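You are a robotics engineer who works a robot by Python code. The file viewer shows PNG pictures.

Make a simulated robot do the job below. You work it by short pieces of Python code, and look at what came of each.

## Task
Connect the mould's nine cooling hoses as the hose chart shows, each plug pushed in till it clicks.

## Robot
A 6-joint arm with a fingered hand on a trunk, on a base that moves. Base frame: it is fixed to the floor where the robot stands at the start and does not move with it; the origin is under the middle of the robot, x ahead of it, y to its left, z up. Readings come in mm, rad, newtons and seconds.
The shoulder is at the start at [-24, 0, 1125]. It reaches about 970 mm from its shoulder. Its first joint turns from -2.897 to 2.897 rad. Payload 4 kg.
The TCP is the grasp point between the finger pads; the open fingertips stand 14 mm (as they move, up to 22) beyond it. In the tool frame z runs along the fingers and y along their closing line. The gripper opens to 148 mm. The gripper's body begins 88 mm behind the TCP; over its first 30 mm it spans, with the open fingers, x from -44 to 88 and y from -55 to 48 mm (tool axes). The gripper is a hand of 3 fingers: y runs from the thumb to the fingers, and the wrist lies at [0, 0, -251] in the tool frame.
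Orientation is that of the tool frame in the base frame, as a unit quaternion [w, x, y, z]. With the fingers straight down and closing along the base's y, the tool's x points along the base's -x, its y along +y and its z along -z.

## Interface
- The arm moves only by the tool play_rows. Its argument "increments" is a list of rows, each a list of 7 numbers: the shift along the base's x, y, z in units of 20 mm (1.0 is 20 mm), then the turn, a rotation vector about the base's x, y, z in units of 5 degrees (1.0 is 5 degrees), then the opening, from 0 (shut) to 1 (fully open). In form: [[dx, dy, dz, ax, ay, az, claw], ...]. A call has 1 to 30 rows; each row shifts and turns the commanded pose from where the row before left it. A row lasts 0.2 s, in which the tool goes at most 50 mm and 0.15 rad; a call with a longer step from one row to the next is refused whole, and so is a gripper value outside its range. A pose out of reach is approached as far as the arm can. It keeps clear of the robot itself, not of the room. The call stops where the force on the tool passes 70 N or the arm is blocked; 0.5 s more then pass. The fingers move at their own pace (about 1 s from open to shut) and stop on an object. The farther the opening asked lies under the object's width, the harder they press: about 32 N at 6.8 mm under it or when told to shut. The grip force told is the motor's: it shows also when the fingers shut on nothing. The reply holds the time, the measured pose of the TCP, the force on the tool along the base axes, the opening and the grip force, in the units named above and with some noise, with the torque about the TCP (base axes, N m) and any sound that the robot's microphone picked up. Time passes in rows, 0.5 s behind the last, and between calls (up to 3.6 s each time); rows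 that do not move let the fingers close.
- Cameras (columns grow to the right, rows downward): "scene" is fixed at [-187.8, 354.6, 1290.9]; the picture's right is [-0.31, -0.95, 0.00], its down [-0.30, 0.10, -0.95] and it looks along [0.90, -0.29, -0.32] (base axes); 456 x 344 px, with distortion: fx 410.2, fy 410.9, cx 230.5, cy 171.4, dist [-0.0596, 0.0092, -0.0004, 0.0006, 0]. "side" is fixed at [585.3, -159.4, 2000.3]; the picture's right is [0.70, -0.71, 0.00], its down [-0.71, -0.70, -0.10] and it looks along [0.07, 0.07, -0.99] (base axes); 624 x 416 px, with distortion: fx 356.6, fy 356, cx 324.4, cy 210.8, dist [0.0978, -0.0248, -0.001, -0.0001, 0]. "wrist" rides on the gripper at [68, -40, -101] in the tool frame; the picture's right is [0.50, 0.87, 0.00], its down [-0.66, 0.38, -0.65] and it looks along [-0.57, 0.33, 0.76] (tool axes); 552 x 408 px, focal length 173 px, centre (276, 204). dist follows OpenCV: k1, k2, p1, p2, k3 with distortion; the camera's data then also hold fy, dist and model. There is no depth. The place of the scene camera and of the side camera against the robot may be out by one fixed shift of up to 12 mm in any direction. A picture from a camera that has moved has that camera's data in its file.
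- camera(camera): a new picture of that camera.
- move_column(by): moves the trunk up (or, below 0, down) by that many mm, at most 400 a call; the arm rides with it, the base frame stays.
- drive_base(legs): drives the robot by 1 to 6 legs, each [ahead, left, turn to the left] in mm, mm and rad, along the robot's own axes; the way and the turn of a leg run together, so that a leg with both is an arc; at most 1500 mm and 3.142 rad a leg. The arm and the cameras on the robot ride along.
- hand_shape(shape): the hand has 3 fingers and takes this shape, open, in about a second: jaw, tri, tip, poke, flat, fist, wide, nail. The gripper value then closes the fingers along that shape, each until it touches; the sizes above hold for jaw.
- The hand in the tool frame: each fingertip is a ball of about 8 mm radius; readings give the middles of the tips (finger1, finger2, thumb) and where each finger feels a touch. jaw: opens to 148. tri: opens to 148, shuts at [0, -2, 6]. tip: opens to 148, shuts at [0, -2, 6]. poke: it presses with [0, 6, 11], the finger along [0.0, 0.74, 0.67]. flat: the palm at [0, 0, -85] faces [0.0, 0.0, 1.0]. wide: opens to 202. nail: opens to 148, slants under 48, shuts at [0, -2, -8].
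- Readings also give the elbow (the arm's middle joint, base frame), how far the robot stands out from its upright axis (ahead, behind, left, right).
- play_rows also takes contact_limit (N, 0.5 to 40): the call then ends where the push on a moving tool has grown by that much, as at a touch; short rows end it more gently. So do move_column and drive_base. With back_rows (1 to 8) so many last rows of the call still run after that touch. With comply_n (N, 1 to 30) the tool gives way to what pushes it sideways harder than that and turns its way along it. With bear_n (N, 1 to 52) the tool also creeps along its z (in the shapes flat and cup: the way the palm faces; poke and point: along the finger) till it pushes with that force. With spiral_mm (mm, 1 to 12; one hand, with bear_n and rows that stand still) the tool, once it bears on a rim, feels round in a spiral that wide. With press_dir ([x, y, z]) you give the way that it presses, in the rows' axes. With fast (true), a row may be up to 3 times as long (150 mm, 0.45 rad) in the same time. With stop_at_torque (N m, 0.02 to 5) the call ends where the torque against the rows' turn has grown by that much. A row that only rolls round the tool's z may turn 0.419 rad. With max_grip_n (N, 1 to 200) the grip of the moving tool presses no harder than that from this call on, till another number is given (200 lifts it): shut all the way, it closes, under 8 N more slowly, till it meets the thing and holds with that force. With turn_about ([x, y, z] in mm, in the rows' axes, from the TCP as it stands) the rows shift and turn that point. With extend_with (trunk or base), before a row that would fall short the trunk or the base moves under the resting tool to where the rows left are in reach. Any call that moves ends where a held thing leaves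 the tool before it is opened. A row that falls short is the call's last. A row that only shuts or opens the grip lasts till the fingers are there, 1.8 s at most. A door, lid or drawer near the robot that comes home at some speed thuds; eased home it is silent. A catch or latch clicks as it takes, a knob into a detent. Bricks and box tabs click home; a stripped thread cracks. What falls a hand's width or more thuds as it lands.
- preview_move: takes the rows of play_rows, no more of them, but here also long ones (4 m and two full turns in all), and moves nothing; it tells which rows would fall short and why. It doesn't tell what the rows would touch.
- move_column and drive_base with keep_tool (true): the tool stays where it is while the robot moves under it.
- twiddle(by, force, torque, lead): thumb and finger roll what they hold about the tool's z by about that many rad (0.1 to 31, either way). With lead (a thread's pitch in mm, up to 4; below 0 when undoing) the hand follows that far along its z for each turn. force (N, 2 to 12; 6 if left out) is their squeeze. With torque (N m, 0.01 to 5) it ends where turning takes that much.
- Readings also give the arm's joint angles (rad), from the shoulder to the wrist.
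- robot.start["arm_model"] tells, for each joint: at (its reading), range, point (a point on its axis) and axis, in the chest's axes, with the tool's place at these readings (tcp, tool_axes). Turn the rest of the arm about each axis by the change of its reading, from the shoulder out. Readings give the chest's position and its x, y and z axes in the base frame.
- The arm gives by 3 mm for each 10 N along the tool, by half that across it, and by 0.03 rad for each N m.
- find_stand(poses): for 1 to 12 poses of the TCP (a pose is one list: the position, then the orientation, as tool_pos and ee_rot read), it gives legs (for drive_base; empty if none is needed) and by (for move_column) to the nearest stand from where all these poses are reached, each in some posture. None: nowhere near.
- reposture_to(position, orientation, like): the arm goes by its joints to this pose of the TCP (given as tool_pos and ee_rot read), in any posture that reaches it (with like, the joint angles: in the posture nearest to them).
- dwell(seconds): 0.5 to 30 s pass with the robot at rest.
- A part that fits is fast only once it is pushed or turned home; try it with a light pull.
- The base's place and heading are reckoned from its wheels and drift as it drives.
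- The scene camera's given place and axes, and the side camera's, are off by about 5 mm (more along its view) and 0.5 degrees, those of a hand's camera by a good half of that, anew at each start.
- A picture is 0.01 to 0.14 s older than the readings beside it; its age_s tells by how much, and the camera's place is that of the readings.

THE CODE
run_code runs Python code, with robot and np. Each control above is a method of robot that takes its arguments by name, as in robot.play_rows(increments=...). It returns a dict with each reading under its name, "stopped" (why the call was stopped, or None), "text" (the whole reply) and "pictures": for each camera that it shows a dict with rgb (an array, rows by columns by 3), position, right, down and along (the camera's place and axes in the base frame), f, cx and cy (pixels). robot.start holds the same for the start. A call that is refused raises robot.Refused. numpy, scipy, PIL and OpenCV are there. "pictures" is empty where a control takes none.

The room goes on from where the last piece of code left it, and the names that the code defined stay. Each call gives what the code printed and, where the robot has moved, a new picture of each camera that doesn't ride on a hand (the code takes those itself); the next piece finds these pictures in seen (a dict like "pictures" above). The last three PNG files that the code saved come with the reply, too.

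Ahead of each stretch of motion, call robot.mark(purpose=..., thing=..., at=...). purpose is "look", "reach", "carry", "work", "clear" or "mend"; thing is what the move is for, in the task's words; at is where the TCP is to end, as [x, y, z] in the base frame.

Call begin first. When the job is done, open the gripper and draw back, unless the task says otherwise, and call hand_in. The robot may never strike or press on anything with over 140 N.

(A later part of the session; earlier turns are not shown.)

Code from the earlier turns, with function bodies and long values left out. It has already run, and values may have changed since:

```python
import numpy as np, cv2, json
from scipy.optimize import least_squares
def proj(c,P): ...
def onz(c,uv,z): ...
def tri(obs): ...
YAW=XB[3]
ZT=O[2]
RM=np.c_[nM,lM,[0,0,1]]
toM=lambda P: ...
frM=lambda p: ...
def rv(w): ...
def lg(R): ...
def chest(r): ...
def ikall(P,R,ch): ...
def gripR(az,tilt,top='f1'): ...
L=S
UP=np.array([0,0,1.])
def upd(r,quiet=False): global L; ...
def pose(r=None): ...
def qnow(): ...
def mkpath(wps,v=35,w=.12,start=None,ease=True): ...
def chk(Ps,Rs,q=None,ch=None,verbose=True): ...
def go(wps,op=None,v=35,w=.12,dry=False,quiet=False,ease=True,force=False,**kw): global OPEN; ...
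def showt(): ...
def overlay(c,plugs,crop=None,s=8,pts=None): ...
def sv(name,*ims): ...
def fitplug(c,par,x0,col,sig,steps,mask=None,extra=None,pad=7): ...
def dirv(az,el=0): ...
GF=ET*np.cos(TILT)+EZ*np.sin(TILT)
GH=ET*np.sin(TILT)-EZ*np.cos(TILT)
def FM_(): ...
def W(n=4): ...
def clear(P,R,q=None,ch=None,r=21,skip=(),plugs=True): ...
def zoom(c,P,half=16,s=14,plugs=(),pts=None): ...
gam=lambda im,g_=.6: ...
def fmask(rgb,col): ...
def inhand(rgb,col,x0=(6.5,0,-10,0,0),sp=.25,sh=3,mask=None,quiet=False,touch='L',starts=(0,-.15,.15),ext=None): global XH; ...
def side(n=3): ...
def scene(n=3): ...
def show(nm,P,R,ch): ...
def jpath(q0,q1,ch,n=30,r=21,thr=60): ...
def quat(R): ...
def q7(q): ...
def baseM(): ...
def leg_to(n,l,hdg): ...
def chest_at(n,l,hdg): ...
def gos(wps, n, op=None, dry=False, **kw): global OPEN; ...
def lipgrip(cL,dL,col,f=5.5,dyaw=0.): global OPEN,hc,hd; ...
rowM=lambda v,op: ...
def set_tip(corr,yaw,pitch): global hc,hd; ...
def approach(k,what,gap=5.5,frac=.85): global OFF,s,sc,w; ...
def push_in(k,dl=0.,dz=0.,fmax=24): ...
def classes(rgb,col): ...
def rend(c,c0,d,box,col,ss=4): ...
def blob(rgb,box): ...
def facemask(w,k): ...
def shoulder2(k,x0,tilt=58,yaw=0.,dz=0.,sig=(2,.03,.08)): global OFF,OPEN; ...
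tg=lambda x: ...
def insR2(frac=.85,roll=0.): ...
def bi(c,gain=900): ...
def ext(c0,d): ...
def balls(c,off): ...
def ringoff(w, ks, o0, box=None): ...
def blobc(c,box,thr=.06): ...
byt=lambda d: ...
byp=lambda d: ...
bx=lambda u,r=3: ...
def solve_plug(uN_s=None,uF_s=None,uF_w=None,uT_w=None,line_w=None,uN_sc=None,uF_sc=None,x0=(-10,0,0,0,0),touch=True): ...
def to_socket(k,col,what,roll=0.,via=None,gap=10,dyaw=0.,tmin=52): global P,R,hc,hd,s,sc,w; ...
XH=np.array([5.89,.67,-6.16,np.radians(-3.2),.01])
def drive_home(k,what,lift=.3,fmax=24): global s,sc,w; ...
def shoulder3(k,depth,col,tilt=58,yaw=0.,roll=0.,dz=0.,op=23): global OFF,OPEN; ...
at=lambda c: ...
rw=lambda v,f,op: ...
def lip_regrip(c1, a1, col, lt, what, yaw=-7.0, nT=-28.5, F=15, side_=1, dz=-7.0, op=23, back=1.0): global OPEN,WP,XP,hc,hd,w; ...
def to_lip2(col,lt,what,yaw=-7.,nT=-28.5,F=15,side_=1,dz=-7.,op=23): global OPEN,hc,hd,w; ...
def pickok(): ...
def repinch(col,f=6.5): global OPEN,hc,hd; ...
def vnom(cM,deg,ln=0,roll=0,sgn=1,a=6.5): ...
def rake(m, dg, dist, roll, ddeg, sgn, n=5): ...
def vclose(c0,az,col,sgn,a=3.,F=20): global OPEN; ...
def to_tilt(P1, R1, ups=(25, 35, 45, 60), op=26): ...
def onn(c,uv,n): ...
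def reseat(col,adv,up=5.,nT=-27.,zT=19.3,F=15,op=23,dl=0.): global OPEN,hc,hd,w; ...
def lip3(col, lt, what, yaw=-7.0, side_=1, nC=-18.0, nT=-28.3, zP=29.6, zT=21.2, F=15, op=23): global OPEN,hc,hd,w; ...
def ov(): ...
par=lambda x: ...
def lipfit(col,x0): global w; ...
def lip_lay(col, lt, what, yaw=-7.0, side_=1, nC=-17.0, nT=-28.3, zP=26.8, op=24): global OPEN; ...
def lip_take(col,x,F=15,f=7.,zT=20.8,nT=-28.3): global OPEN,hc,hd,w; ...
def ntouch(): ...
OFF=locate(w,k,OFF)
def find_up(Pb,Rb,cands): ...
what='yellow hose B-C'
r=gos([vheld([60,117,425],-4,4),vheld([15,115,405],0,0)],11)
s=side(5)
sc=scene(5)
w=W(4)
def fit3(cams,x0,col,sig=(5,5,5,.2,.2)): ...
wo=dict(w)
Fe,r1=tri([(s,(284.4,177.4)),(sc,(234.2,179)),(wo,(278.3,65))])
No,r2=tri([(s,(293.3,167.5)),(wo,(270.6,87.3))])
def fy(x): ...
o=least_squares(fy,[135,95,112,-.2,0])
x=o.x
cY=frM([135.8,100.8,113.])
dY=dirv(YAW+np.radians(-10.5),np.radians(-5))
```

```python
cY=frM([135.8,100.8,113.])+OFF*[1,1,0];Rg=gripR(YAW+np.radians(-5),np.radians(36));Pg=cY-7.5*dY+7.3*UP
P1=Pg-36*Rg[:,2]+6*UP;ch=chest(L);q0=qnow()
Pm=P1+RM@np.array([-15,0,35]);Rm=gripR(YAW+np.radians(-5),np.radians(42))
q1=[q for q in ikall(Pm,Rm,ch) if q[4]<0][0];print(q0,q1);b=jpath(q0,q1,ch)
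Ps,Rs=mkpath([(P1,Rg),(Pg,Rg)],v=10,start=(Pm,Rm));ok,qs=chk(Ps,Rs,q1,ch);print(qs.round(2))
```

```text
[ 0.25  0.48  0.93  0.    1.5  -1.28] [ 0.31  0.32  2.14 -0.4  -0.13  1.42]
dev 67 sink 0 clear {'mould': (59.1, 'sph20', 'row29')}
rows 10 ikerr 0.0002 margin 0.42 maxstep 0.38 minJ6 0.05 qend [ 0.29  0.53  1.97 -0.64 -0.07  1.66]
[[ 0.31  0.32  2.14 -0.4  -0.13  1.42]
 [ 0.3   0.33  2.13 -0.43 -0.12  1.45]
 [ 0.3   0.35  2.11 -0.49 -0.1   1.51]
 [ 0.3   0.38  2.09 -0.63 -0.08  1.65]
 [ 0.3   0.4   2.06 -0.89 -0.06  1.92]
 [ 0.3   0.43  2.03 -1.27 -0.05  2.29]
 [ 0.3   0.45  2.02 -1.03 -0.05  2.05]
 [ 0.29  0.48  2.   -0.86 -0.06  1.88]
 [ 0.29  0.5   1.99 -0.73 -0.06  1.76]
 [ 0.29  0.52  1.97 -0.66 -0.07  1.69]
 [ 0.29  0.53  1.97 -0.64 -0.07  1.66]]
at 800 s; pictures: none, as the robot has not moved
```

```python
Rg=gripR(YAW+np.radians(-6),np.radians(37));Pg=cY-7.5*dY+7.3*UP;R1=gripR(YAW+np.radians(-6),np.radians(40));P1=Pg-30*Rg[:,2]+5*UP
Pm=P1+RM@np.array([-12,0,30]);Rm=gripR(YAW+np.radians(-6),np.radians(43));q1=[q for q in ikall(Pm,Rm,ch) if q[4]<0][0]
robot.mark(purpose='mend',thing=what+', take the dropped hose by its upper plug',at=list(map(float,Pg)))
r=upd(robot.reposture_to(position=list(map(float,Pm)),orientation=quat(Rm),like=q7(q1)),True);print(r['stopped'],qnow(),toM(pose()[0]),FM_())
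r=go([(P1,R1)],op=26/148,v=12);showt()
w=W(4);s=side(4);sc=scene(4)
par=lambda x:(frM(x[:3]),dirv(YAW+x[3],x[4]))
m=toM(cY);x,e=fitplug(w,par,[m[0],m[1],114.5,np.radians(-10.5),np.radians(-5)],'Y',[3,3,1.,.08,.06],[.3,.3,.3,.015,.015],fmask(w['rgb'],'Y'));print(x[:3],np.degrees(x[3:]),e)
pl=[(par(x)[0]-OFF,par(x)[1])]
sv('b.png',gam(overlay(w,[par(x)],(235,125,335,225),6),.7),gam(zoom(s,cY,16,18,plugs=pl),.8),gam(zoom(sc,cY,16,18,plugs=pl),.7))
```

```text
None [ 0.29  0.36  2.14 -0.18 -0.17  1.22] [ 95.84 107.44 181.63] [ 0.69  0.21 -0.2 ]
rows 5 ikerr 0.0001 margin 0.43 maxstep 0.03 minJ6 0.14 qend [ 0.29  0.44  2.07 -0.21 -0.14  1.25]
tool_pos: [635.9, 69.7, 1008.8] | wrist_force: [-0.4, -1.1, 0.5] | moment: [0.02, -0.01, -0.04] | grip_width: 26.3 | gripper_force: 0.1 | fingertips: [[18.0, 10.0, 5.7], [-18.1, 10.1, 5.6], [0.5, -20.4, 5.9]] | joint angles: [0.293, 0.447, 0.0, 2.073, -0.23, -0.148, 1.272] | joints allow a turn about the tool's z of: [1.745, -4.363] | stops so far: 1
tips(f,s,h) [[17.6, -0.3, 12.1], [-2.5, 17.8, -11.7], [-1.8, -17.9, -11.3]] touch []
[132.17 102.1  113.96] [-14.23  -7.63] 0.006025602153903039
at 804 s; pictures: scene, side, b.png
```

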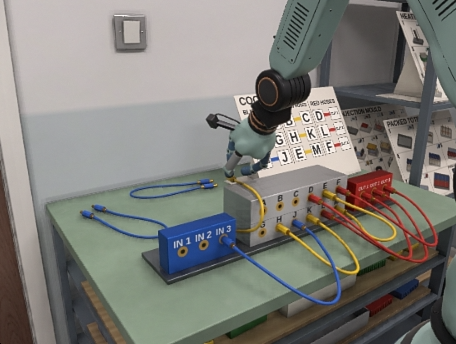

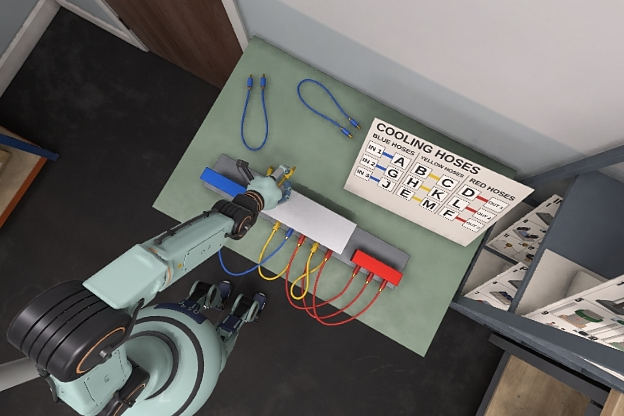

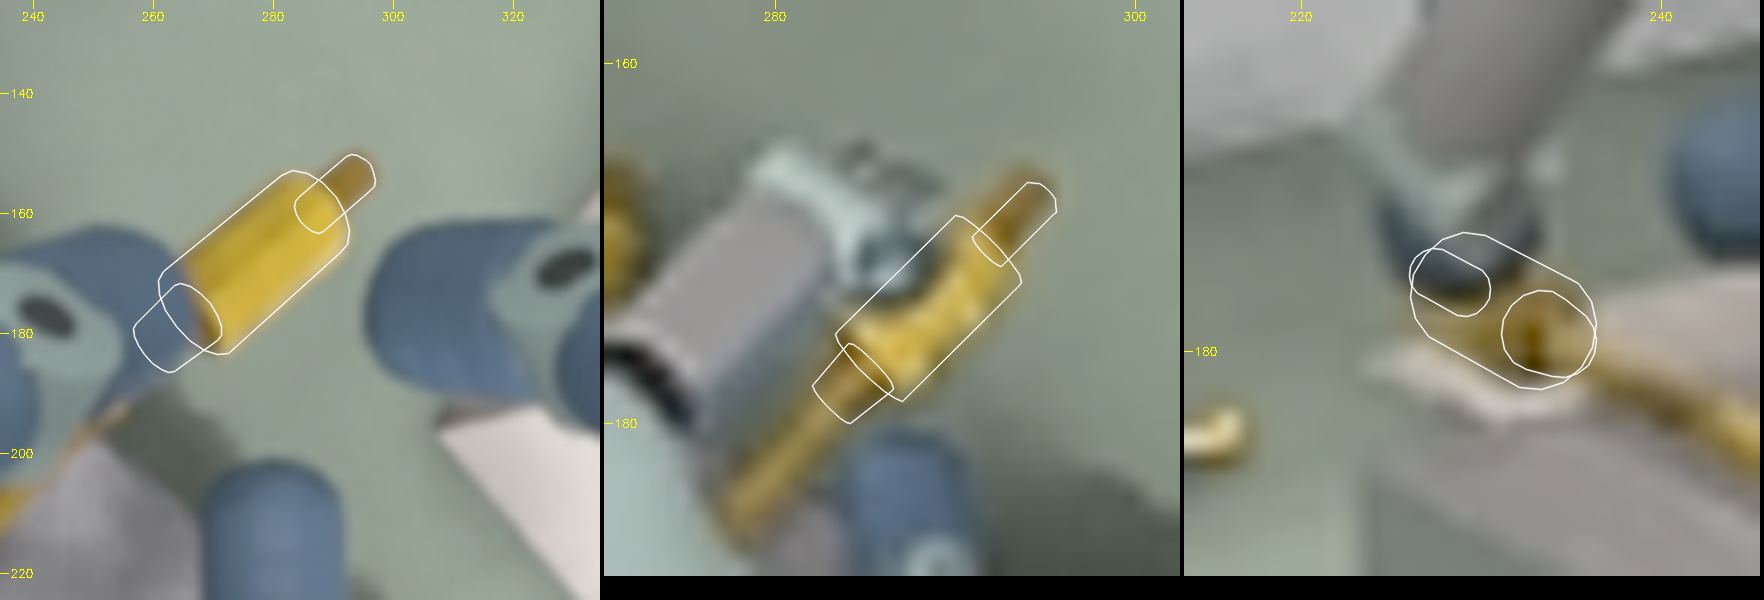

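```python
cY=frM([132.5,102.1,114.]);dY=dirv(YAW+np.radians(-12),np.radians(-7))
Rg=gripR(YAW+np.radians(-9),np.radians(37.5));Pg=cY-7.3*dY+6.0*UP
r=go([(Pg-8*Rg[:,2]+3*UP,Rg)],v=9,quiet=True)
r=go([(Pg,Rg)],v=3,ease=False,contact_limit=3,quiet=True);print(((pose()[0]-Pg)@RM).round(1),FM_());showt()
w=W(3);hc,hd,im=inhand(w['rgb'],'Y',x0=(7.5,0,-5,0,.09),sp=.1,sh=1.5,starts=(0,),touch=None);sv('a.png',im)
```

```text
STOPPED stopped in row 4: the force on the tool changed by as much as was asked; the commanded pose now lies on the row's line, as far along as the tool got
[-1.9 -0.7  6.9] [0.6  0.24 1.4 ]
tips(f,s,h) [[17.6, -0.3, 12.1], [-1.9, 18.3, -11.6], [-1.8, -17.9, -11.3]] touch [None, [-17.5, 31.8, -16.7], None]
in hand [ 10.52  -1.25 -10.18] yaw,pitch [3.38 7.99] tip [37.71  0.35 -6.35] alts [(0.016, 8.0)] res []
at 807 s; pictures: scene, side, a.png
```

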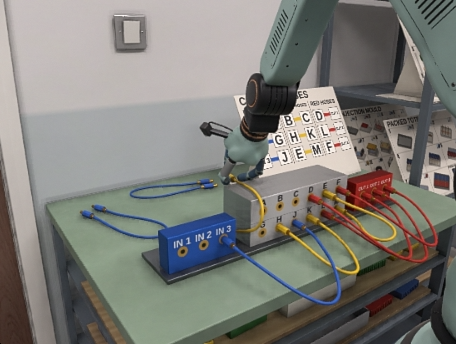

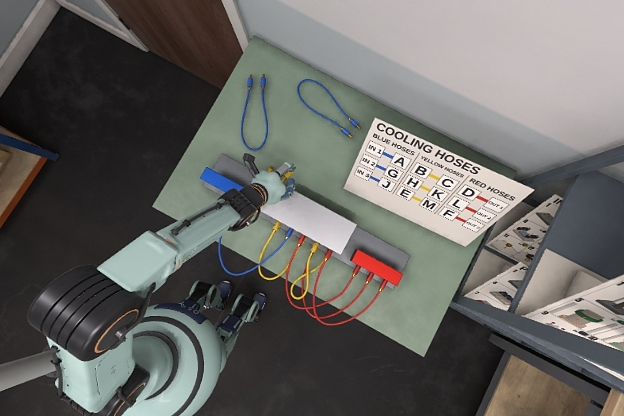

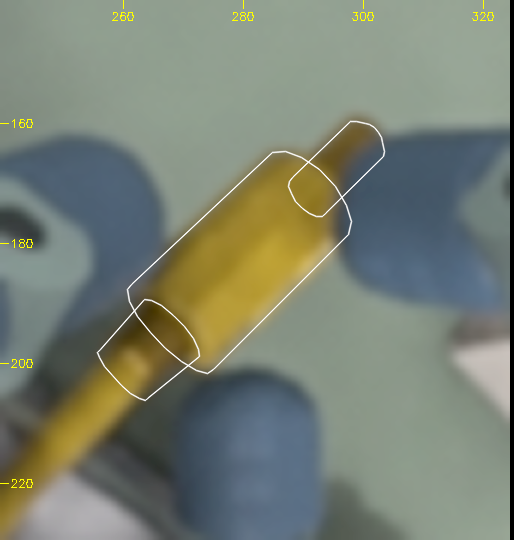

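```python
P,R=pose();R2=gripR(YAW+np.radians(-4),np.radians(36));P2=P+RM@np.array([4.5,.3,0])
r=go([(P2,R2)],v=6,ease=False,quiet=True)
r=go([(P2-5.5*UP,R2)],v=2.5,ease=False,contact_limit=2.5,quiet=True);print(((pose()[0]-P)@RM).round(1),FM_());showt()
w=W(3);hc,hd,im=inhand(w['rgb'],'Y',x0=(6.5,0,-6,0.1,.14),sp=.1,sh=1.5,starts=(0,),touch=None);ims=[im]
if XH[2]>-8.3:
    OPEN=6.5/148;r=upd(robot.play_rows(increments=[[0,0,0,0,0,0,OPEN]]*5,max_grip_n=5),True);print(r['gripper_force'],r['grip_width'],FM_());showt()
    w=W(3);hc,hd,im=inhand(w['rgb'],'Y',x0=XH,sp=.2,starts=(0,-.1));ims.append(im)
sv('a.png',*ims)
```

```text
[ 4.1  2.4 -5.4] [-0.27  0.82  0.5 ]
tips(f,s,h) [[17.6, -0.3, 12.1], [-1.8, 18.7, -10.7], [-1.8, -17.9, -11.3]] touch [None, [-26.1, 34.9, -14.2], None]
in hand [ 6.88  2.89 -7.71] yaw,pitch [8.72 7.95] tip [33.8   7.02 -3.9 ] alts [(0.013, 7.9)] res []
4.6 15.0 [ 0.13 -0.08 -0.09]
tips(f,s,h) [[10.2, -0.0, 5.6], [0.4, 15.6, -10.0], [-0.0, -13.5, -10.0]] touch [[15.0, 2.3, -1.6], [0.6, 8.1, -9.2], [-0.9, -7.2, -9.5]]
in hand [ 7.95  1.27 -9.31] yaw,pitch [ 5.07 -0.83] tip [35.34  3.7  -9.71] alts [(0.019, -0.8), (0.02, -2.1)] res [ 0.34 -0.83]
at 810 s; pictures: scene, side, a.png
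```

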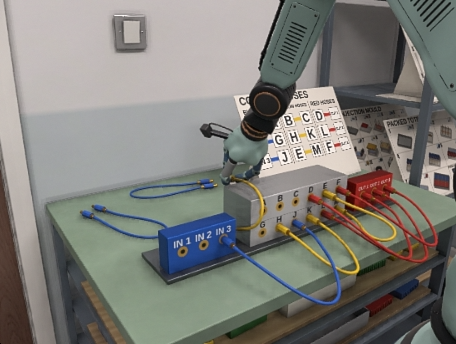

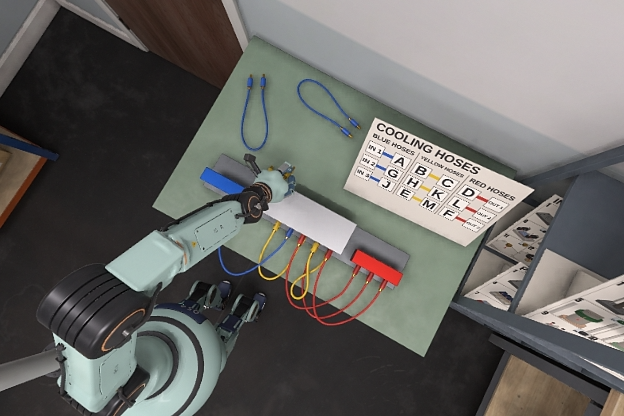

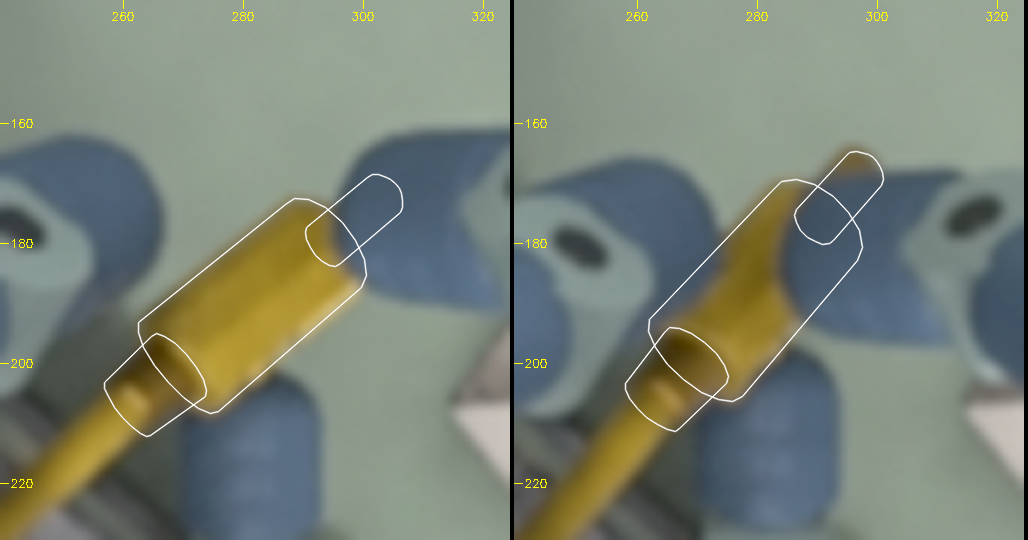

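```python
S2=(-590,190,9.5)
P,R=pose();R2=gripR(YAW+np.radians(-4),np.radians(49));P2=frM([toM(P)[0]-4,toM(P)[1]-6,141])
robot.mark(purpose='carry',thing=what+', plug over the mould to its front',at=list(map(float,frM([8,100,141]))))
r=go([(P+RM@np.array([0,0,10]),rv(lg(R2@R.T)*.3)@R),(P2,R2)],v=9,w=.09,quiet=True);print(r['gripper_force'],r['grip_width'],FM_());showt()
print(toM(pose()[0]));ims=[gam(overlay(W(1),[],(240,140,325,230),6),.7)]
if ntouch()>=2:
    b=baseM();r=upd(robot.drive_base(legs=[leg_to(b[0]-112,b[1],b[2])]),True);print(r['stopped'],baseM(),toM(pose()[0]),r['gripper_force'],r['grip_width'],FM_());showt()
    w=W(2);hc,hd,im=inhand(w['rgb'],'Y',x0=XH,sp=.2,starts=(0,));ims.append(im)
s=side(2);sv('a.png',*ims,gam(overlay(s,[],(205,170,305,270),5),.8))
```

```text
5.4 15.0 [ 0.36  0.83 -0.4 ]
tips(f,s,h) [[10.5, 0.6, 6.7], [0.4, 15.6, -10.0], [-0.0, -13.5, -10.0]] touch [[11.4, 1.4, -2.0], [0.7, 9.5, -10.6], [-1.2, -7.3, -9.0]]
[124.38  95.78 140.83]
None [-584.81  178.9     9.53] [ 15.35  98.28 140.23] 4.6 15.7 [ 0.07 -0.44  0.2 ]
tips(f,s,h) [[12.0, -0.5, 5.4], [-0.2, 13.9, -9.9], [-0.0, -13.5, -10.0]] touch [[15.6, 3.0, -1.5], [-0.1, 9.1, -9.6], [-1.0, -7.2, -9.0]]
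in hand [  7.96   1.55 -10.3 ] yaw,pitch [6.53 2.27] tip [35.26  4.68 -9.21] alts [(0.018, 2.3)] res [-1.09 -2.05]
at 815 s; pictures: scene, side, a.png
```

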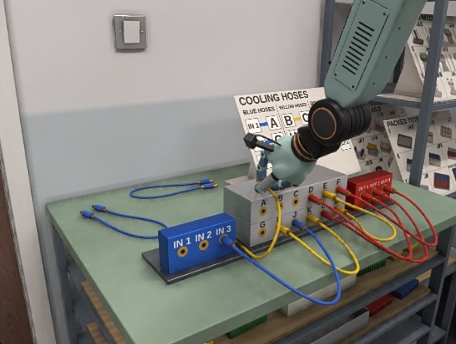

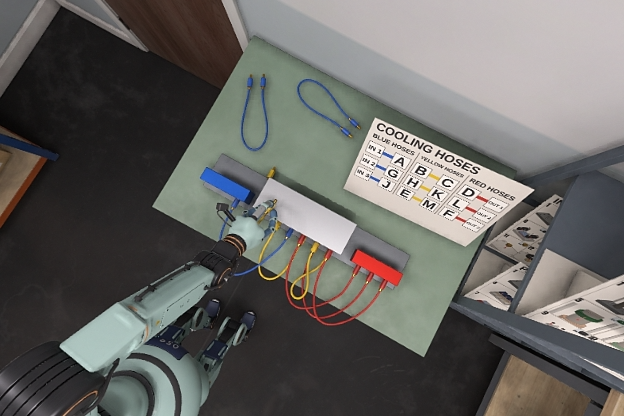

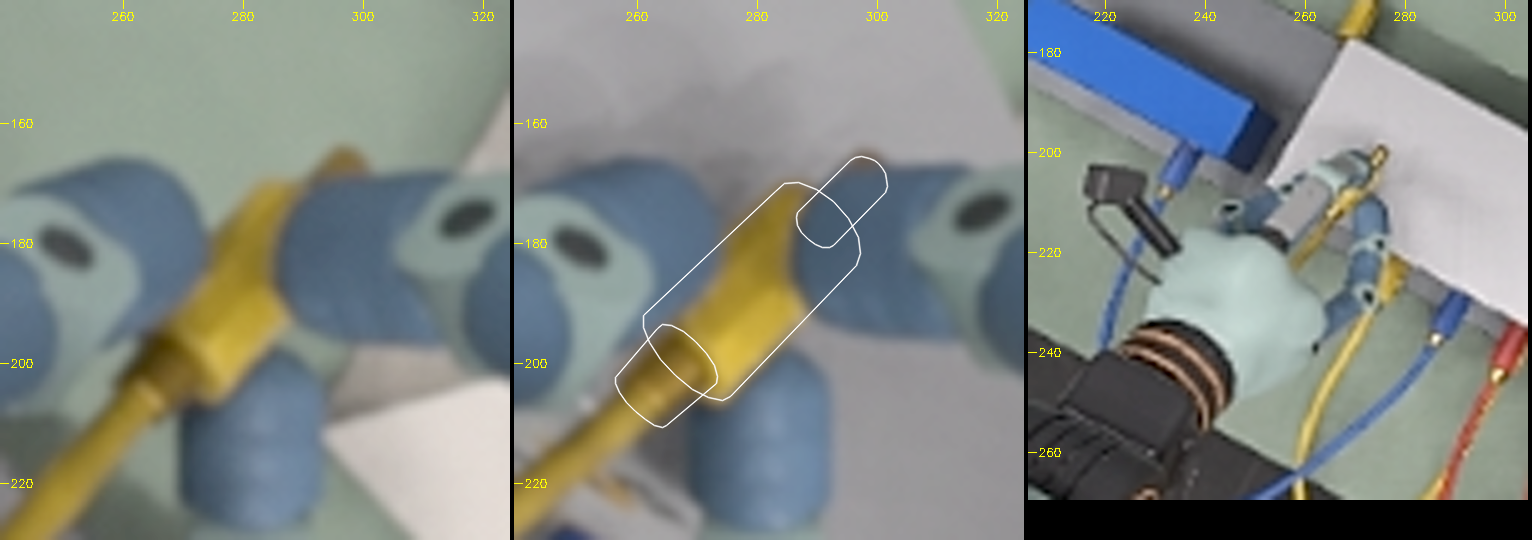

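```python
w=W(4);s=side(4);P,R=pose()
top=np.vstack([[frM([1.,l_,112.5])+OFF for l_ in np.arange(-20,146,7.5)],[frM([n_,145,112.5])+OFF for n_ in np.arange(1,99,7)],[frM([98.5,l_,112.5])+OFF for l_ in np.arange(-20,146,7.5)]])
print(toM(onz(s,(274.8,200.4),(P+R@hc)[2]-1)),toM(P+R@(hc+20.8*hd)-OFF))
sv('b.png',gam(overlay(w,[],(130,20,420,300),4,proj(w,top)),.7))
```

```text
[ 45.28  93.49 128.75] [ 45.45  90.6  128.71]
at 819 s; pictures: b.png
```

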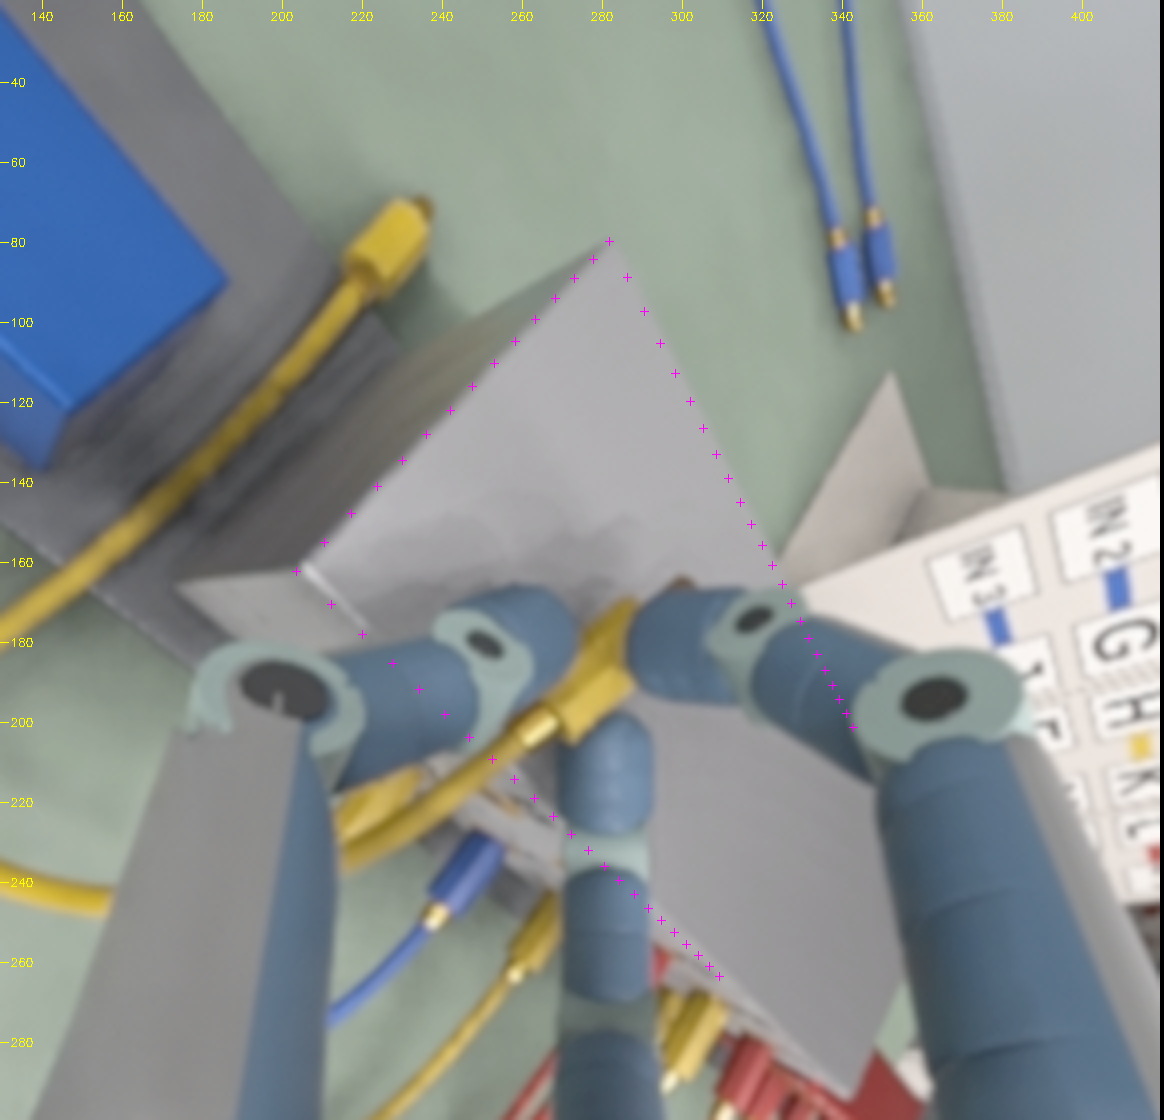

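```python
P,R=pose();R2=gripR(YAW+np.radians(-3),np.radians(47.5));P2=frM([-9.3,98,131.8])
robot.mark(purpose='reach',thing=what+', firm grip on the plug at the edge of the mould',at=list(map(float,P2-6*UP)))
r=go([(P2+RM@np.array([3,0,6]),R2),(P2,R2)],v=9,quiet=True,ease=False);F=FM_();print(toM(pose()[0]),F);showt()
ims=[gam(overlay(W(1),[],(240,140,325,230),6),.7)]
if ntouch()>=2 and np.abs(F).max()<4:
    dz=125.3-toM(pose()[0])[2];dz=float(np.clip(dz,-7.5,-5));o_=21.5/148
    rows=[rowM([0,0,dz*.45],OPEN),rowM([0,0,dz*.55],o_),rowM([0,0,0.01],o_),rowM([0,0,.01],0)]+[rowM([0,0,0],0)]*2
    OPEN=0;r=upd(robot.play_rows(increments=rows,max_grip_n=15),True);print('regrip',r['stopped'],r['gripper_force'],r['grip_width'],FM_().round(1),toM(pose()[0]).round(1));showt()
    w=W(2);hc,hd,im2=inhand(w['rgb'],'Y',x0=(8,0,-5,0.05,0),sp=.2,starts=(0,-.1));ims.append(im2)
sv('a.png',*ims)
```

```text
[-11.28  98.05 135.63] [-1.    0.83  7.  ]
tips(f,s,h) [[11.4, -0.4, 7.2], [1.0, 11.4, -6.9], [-0.7, -10.2, -7.1]] touch [[16.9, 0.2, -0.6], [3.7, 7.1, -12.9], [0.2, -5.6, -11.9]]
at 820 s; pictures: scene, side, a.png
```

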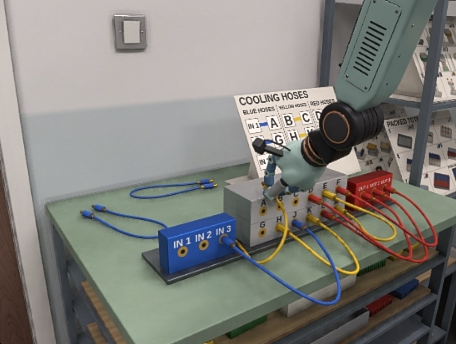

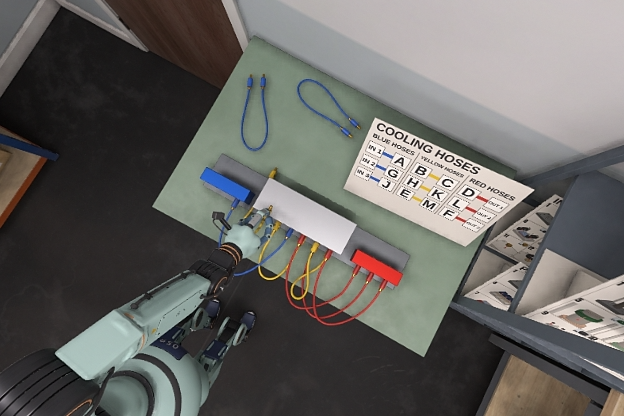

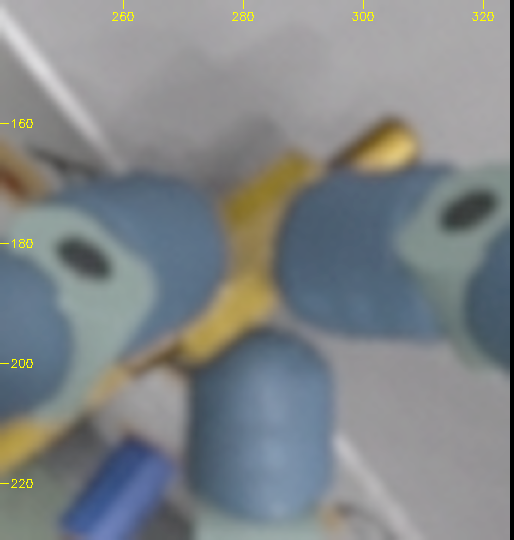

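```python
robot.mark(purpose='mend',thing=what+', level the plug on the edge and grip it firmly',at=list(map(float,frM([-9.3,98,125.5]))))
OPEN=22.5/148
r=upd(robot.play_rows(increments=[rowM([0,0,-1.5],OPEN),rowM([0,0,-2.5],OPEN),rowM([0,0,-2],OPEN),rowM([0,0,0.01],OPEN)]),True);print(toM(pose()[0]),FM_(),r['grip_width'],r['gripper_force']);showt()
w=W(2);hc,hd,im=inhand(w['rgb'],'Y',x0=(9,1,-5,0.15,0.08),sp=.2,starts=(0,.15),touch=None);P,R=pose();print(toM(P+R@hc),(R@hd)@RM)
sv('a.png',im)
```

```text
[ -9.93  98.37 127.73] [-0.15 -0.16  4.5 ] 22.9 0.1
tips(f,s,h) [[15.2, 0.3, 10.1], [-1.0, 15.6, -8.5], [-1.4, -15.8, -9.9]] touch [[19.6, 2.3, 3.9], None, [-2.2, -6.9, -7.6]]
in hand [13.71 -0.41 -4.37] yaw,pitch [17.26 -4.67] tip [39.89  7.73 -6.61] alts [(0.01, -4.7), (0.011, -3.2)] res []
[  3.59  98.04 122.8 ] [ 0.93 -0.35 -0.12]
at 822 s; pictures: scene, side, a.png
```

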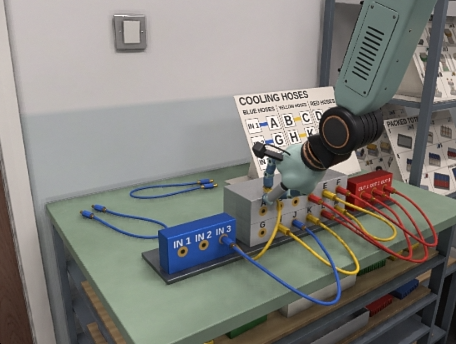

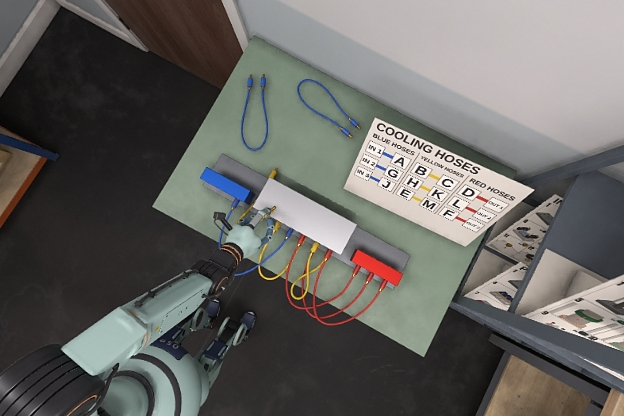

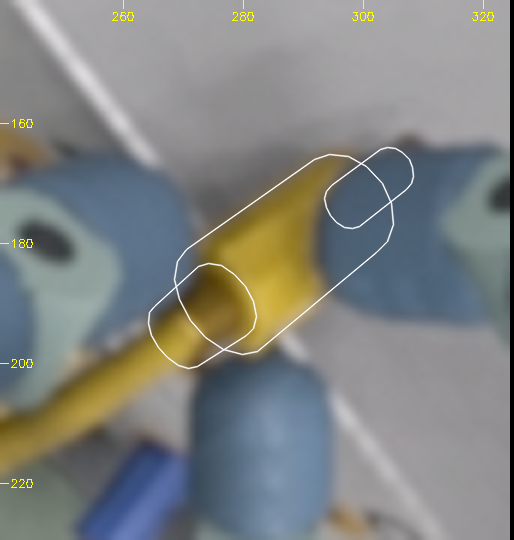

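```python
P,R=pose();piv=GF*18.+GH*10.+np.cross(GH,GF)*0;R2=gripR(YAW+np.radians(-9),np.radians(60))
P2=P+R@piv-R2@piv+RM@np.array([-5.5,0,.3]);print(toM(P2),[toM(P2+R2@np.array(t)).round(1) for t in L['fingertips']])
r=go([(P2,R2)],v=2.5,w=.05,quiet=True,ease=False);print(toM(pose()[0]),FM_(),r['grip_width'],r['gripper_force']);showt()
w=W(2);hc,hd,im=inhand(w['rgb'],'Y',x0=(11,0,-5,0.2,-0.2),sp=.1,starts=(0,),touch=None);P,R=pose();print(toM(P+R@hc),(R@hd)@RM,[toM(P+R@np.array(t)).round(1) for t in L['fingertips']])
s=side(3);sv('a.png',im,gam(zoom(s,P+R@hc,14,18,plugs=[(P+R@hc-OFF,R@hd)]),.8))
```

```text
[-12.86  99.83 124.31] [array([  0.2,  97.5, 136.9]), array([-14.8,  84.4, 115.7]), array([-10. , 115.4, 114.4])]
[-13.95  99.92 124.63] [ 1.68 -0.31  4.9 ] 23.6 0.0
tips(f,s,h) [[14.2, 0.3, 10.4], [-1.0, 15.6, -8.5], [-2.1, -13.5, -8.2]] touch [[18.1, 1.7, 3.7], None, [2.1, -11.8, -7.9]]
in hand [14.95  1.08 -5.21] yaw,pitch [19.01 -8.63] tip [40.65  9.94 -9.33] alts [(0.009, -8.6)] res []
[  1.33  96.41 122.19] [ 0.88 -0.47  0.02] [array([ -2.1,  97.7, 137.4]), array([-15.9,  84.4, 116.1]), array([-12.4, 113.3, 116.1])]
at 824 s; pictures: scene, side, a.png
```

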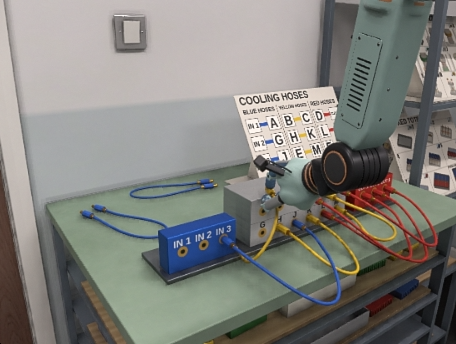

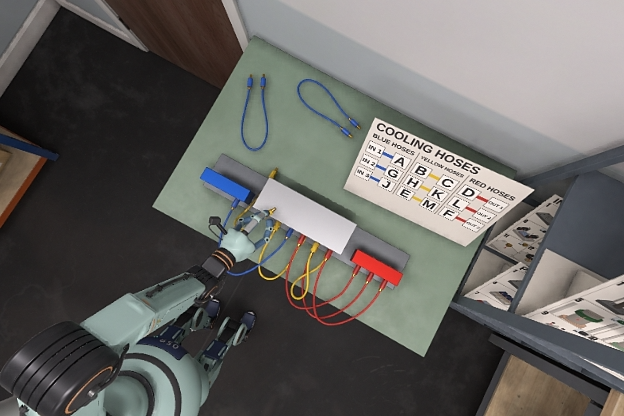

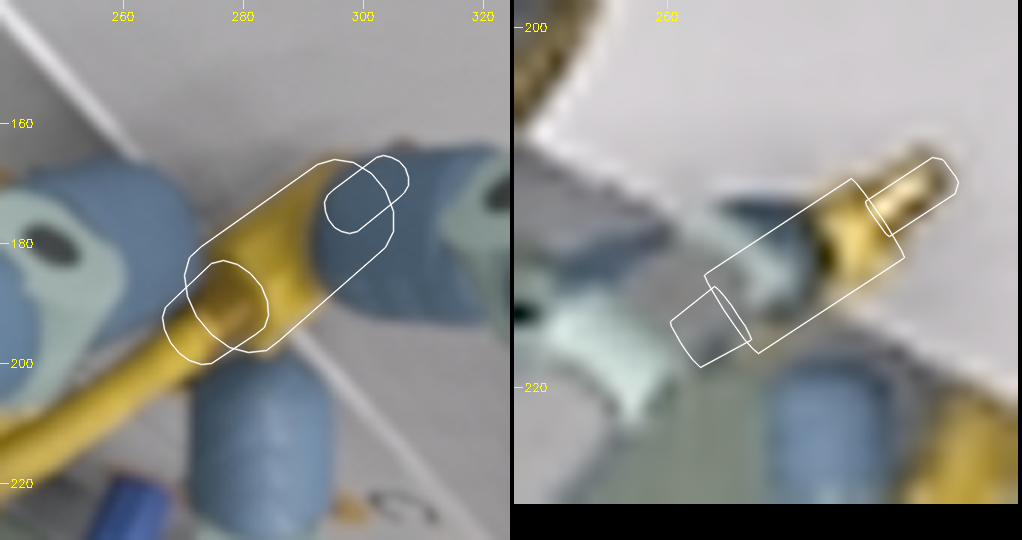

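```python
OPEN=0;r=upd(robot.play_rows(increments=[rowM([0,0,.8],0)]+[rowM([0,0,0],0)]*3,max_grip_n=13),True);print(toM(pose()[0]),FM_(),r['grip_width'],r['gripper_force']);showt()
w=W(2);hc,hd,im=inhand(w['rgb'],'Y',x0=(14,0,-5,0.15,-0.15),sp=.15,starts=(0,));P,R=pose();print(toM(P+R@hc),(R@hd)@RM)
s=side(3);sv('a.png',im,gam(zoom(s,P+R@hc,14,18,plugs=[(P+R@hc-OFF,R@hd)]),.8))
```

```text
[-12.67  99.32 124.53] [-1.54 -0.36  0.15] 18.8 10.4
tips(f,s,h) [[13.4, -0.4, 9.1], [-0.2, 10.1, -8.2], [-0.6, -11.6, -7.6]] touch [[15.1, 0.8, 3.8], [2.6, 5.3, -5.6], [0.3, -9.3, -5.5]]
in hand [19.11  2.44 -3.66] yaw,pitch [15.02  5.49] tip [45.55  9.53 -1.03] alts [(0.026, 5.5)] res [-0.5  -0.86]
[  6.16  93.87 124.31] [ 0.88 -0.4   0.26]
at 825 s; pictures: scene, side, a.png
```

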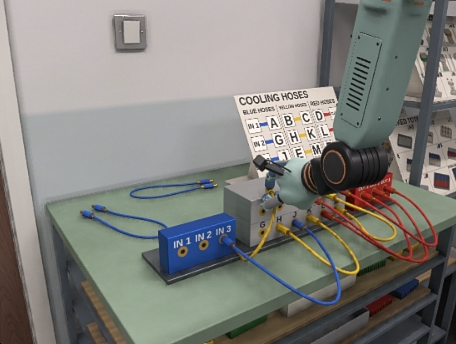

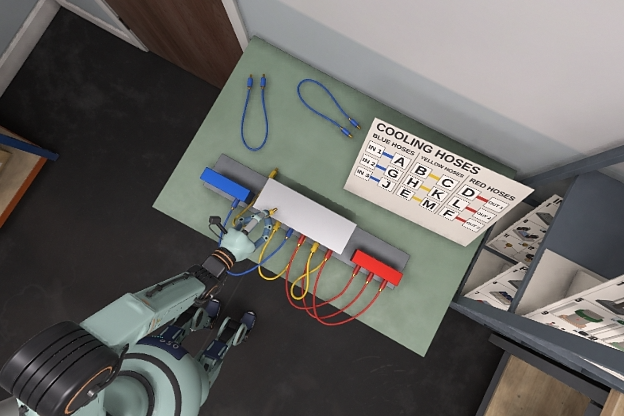

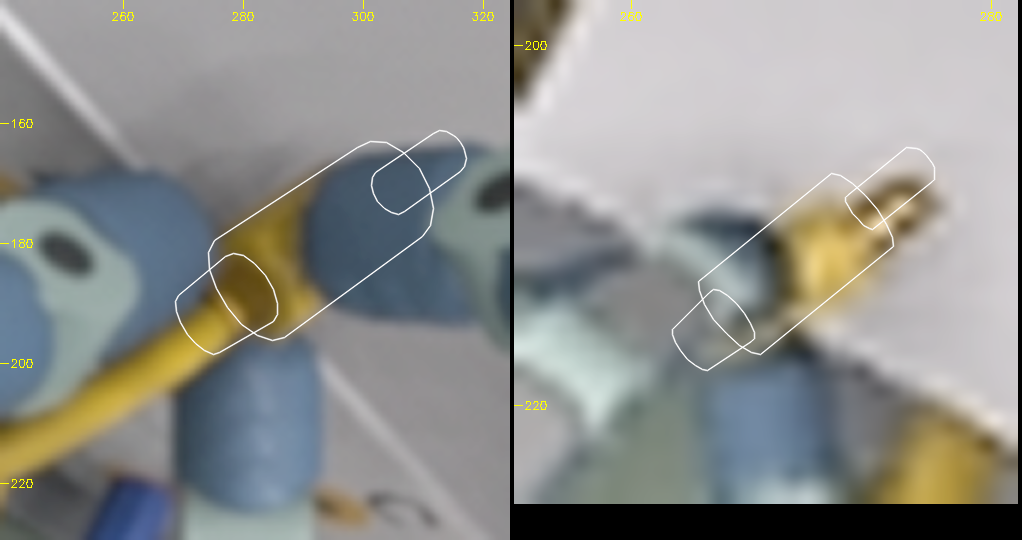

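```python
P,R=pose();R2=gripR(YAW+np.radians(-3),np.radians(62))
robot.mark(purpose='mend',thing=what+', draw the other plug out through the gap',at=list(map(float,frM([-58,130,205]))))
wp=[(P+RM@np.array([-8,2,18]),R),(frM([-40,120,180]),R2),(frM([-58,130,205]),R2)]
r=go(wp,v=10);print(r['stopped'],FM_(),r['grip_width'],r['gripper_force']);showt()
w=W(2);s=side(2);sc=scene(2)
sv('a.png',gam(overlay(w,[],(220,130,340,250),5),.7),gam(overlay(s,[],(205,160,305,270),6),.8),gam(overlay(sc,[],(200,120,340,280),4),.7))
```

```text
rows 12 ikerr 0.0001 margin 0.11 maxstep 0.04 minJ6 0.78 qend [ 0.28  0.31  2.46 -0.09 -0.78  1.1 ]
tool_pos: [469.5, 45.8, 1064.3] | wrist_force: [-0.9, 0.2, -1.3] | moment: [0.01, -0.01, 0.0] | grip_width: 16.5 | gripper_force: 9.2 | fingertips: [[12.5, 7.5, 5.1], [-9.3, 4.7, 4.0], [-0.5, -14.3, 5.3]] | touch: [[9.2, 3.4, 5.8], [-3.9, 2.2, 4.8], [0.0, -8.8, 4.2]] | joint angles: [0.281, 0.309, 0.0, 2.461, -0.098, -0.777, 1.101] | joints allow a turn about the tool's z of: [1.92, -4.014] | stops so far: 1
None [-0.8   0.45 -1.3 ] 16.5 9.2
tips(f,s,h) [[13.3, 0.2, 7.9], [-0.6, 8.7, -6.9], [-0.8, -12.1, -9.2]] touch [[10.7, -1.7, 3.7], [2.2, 3.9, -4.8], [0.4, -7.6, -6.1]]
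at 828 s; pictures: scene, side, a.png
```

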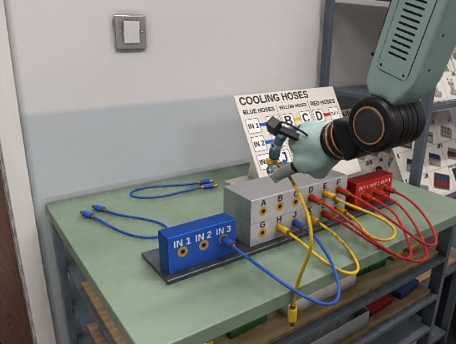

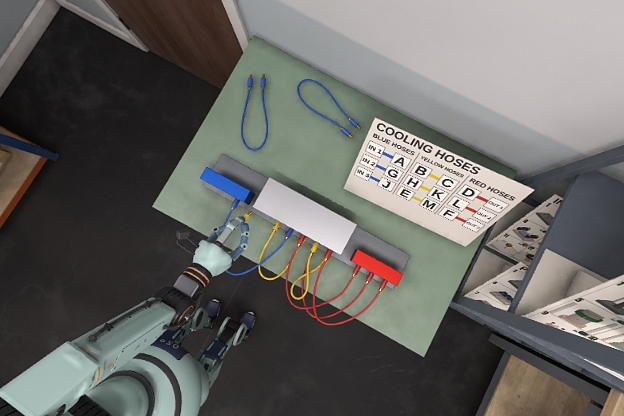

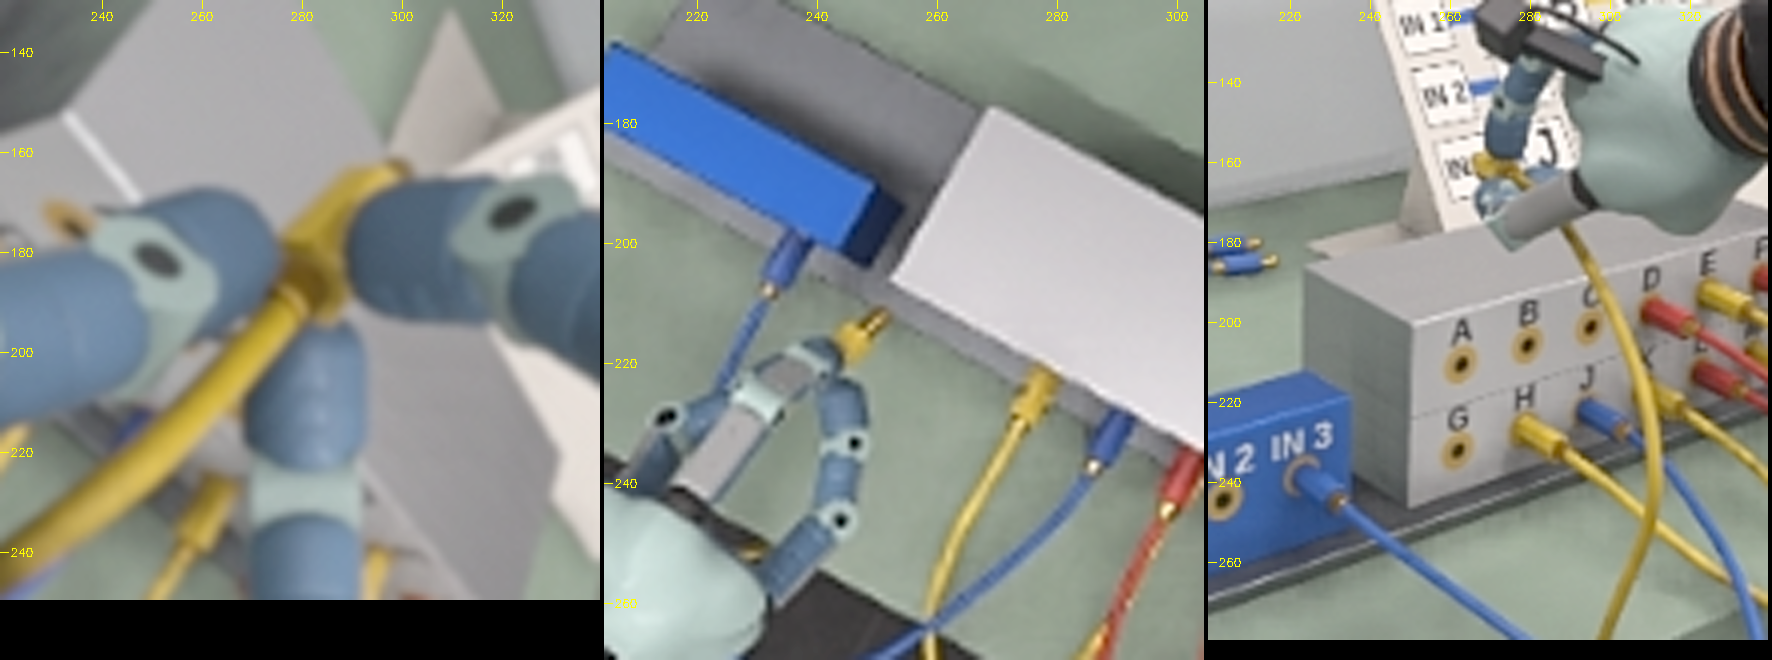

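```python
P,R=pose()
robot.mark(purpose='mend',thing=what+', hanging plug back over the table',at=list(map(float,frM([20,145,300]))))
r=gos([(frM([-60,131,270]),R),(frM([-45,134,305]),R),(frM([20,143,310]),R)],15);print(r['stopped'],FM_(),r['grip_width'],r['gripper_force']);showt()
w=W(2);s=side(1);sc=scene(1)
sv('a.png',gam(overlay(w,[],(220,130,340,250),5),.7),gam(overlay(s,[],(195,160,295,270),6),.8),gam(overlay(sc,[],(200,80,340,300),3),.7))
```

```text
rows 15 ikerr 0.0002 margin 0.10 maxstep 0.08 minJ6 0.35 qend [ 0.23  0.18  2.16 -0.06 -0.35  1.11]
clear {}
None [-0.11  0.66  0.1 ] 15.1 9.1
tips(f,s,h) [[13.3, 0.2, 7.9], [0.7, 8.9, -6.5], [-0.8, -12.1, -9.2]] touch [[10.2, -2.2, 3.2], [3.0, 2.9, -5.1], [1.0, -8.1, -3.9]]
at 832 s; pictures: scene, side, a.png
```

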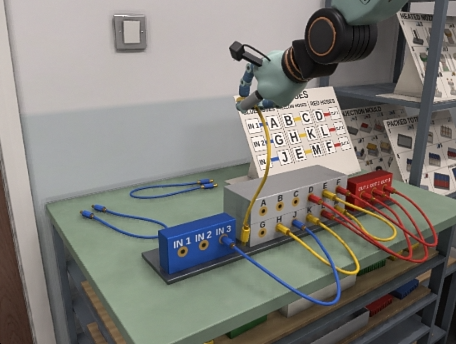

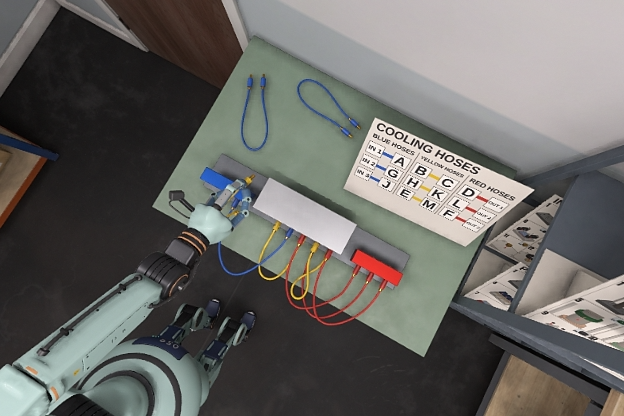

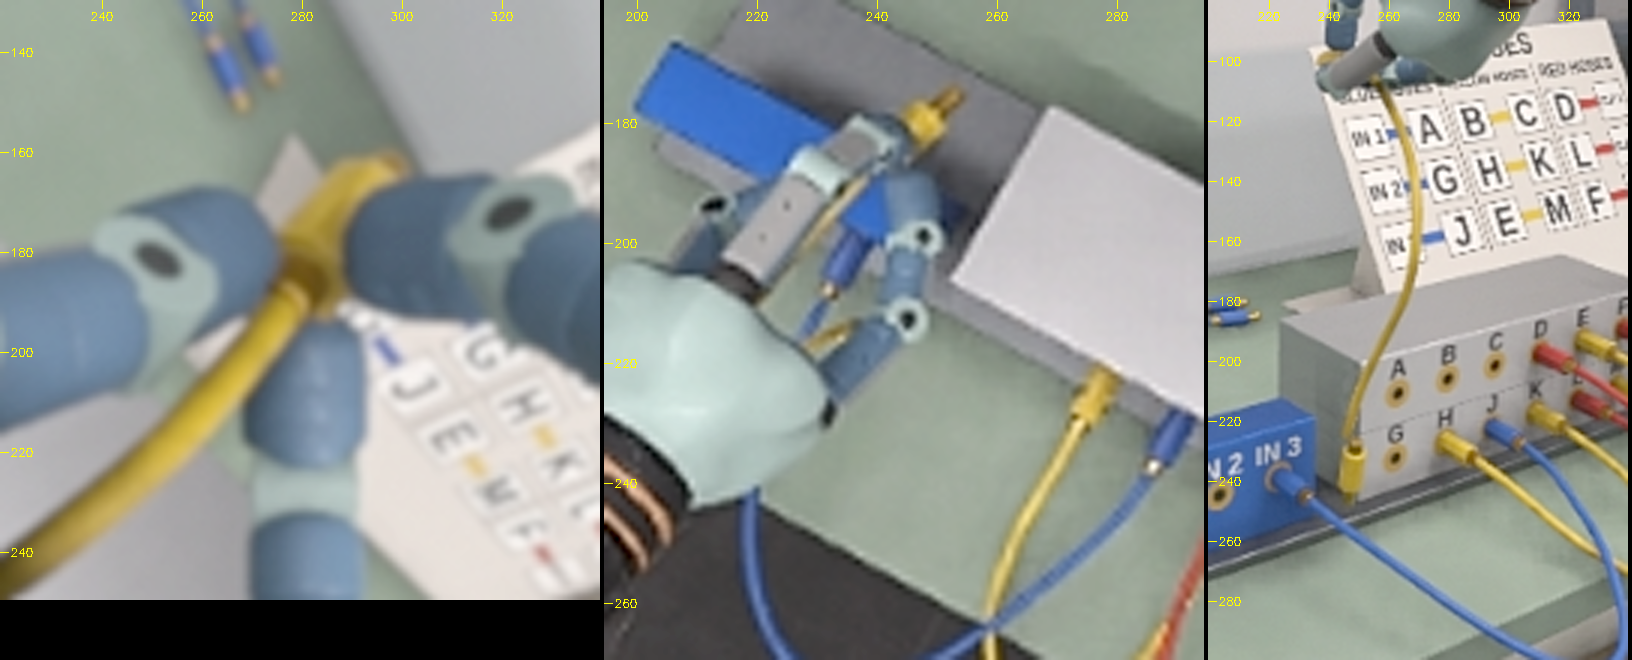

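```python
T_,res=tri([(sc,(247,247)),(s,(233.5,215))]);print(toM(T_),res)
P,R=pose();k='C'
robot.mark(purpose='carry',thing=what+', plug to C',at=list(map(float,frM([-57,23,88]))))
r=go([(frM([-6,124,300]),R),(frM([-8,122,262]),R),(frM([-22,108,210]),R),(frM([-46,80,150]),R)],v=13,quiet=True);print(r['stopped'],FM_(),r['grip_width'],r['gripper_force']);showt()
w=W(2);s=side(2);sc=scene(2)
sv('a.png',gam(overlay(w,[],(220,130,340,250),5),.7),gam(overlay(s,[],(205,180,305,290),6),.8),gam(overlay(sc,[],(220,160,370,320),4),.7))
```

```text
[-52.41 194.68  47.76] [array([-1.4, -0.3]), array([0.3, 0.8])]
None [-0.21  0.69 -0.8 ] 15.0 9.1
tips(f,s,h) [[13.3, 0.2, 7.9], [-0.1, 6.8, -6.5], [-0.8, -12.1, -9.2]] touch [[11.1, -0.8, 3.9], [3.4, 3.3, -5.4], [1.2, -8.3, -5.6]]
at 836 s; pictures: scene, side, a.png
```

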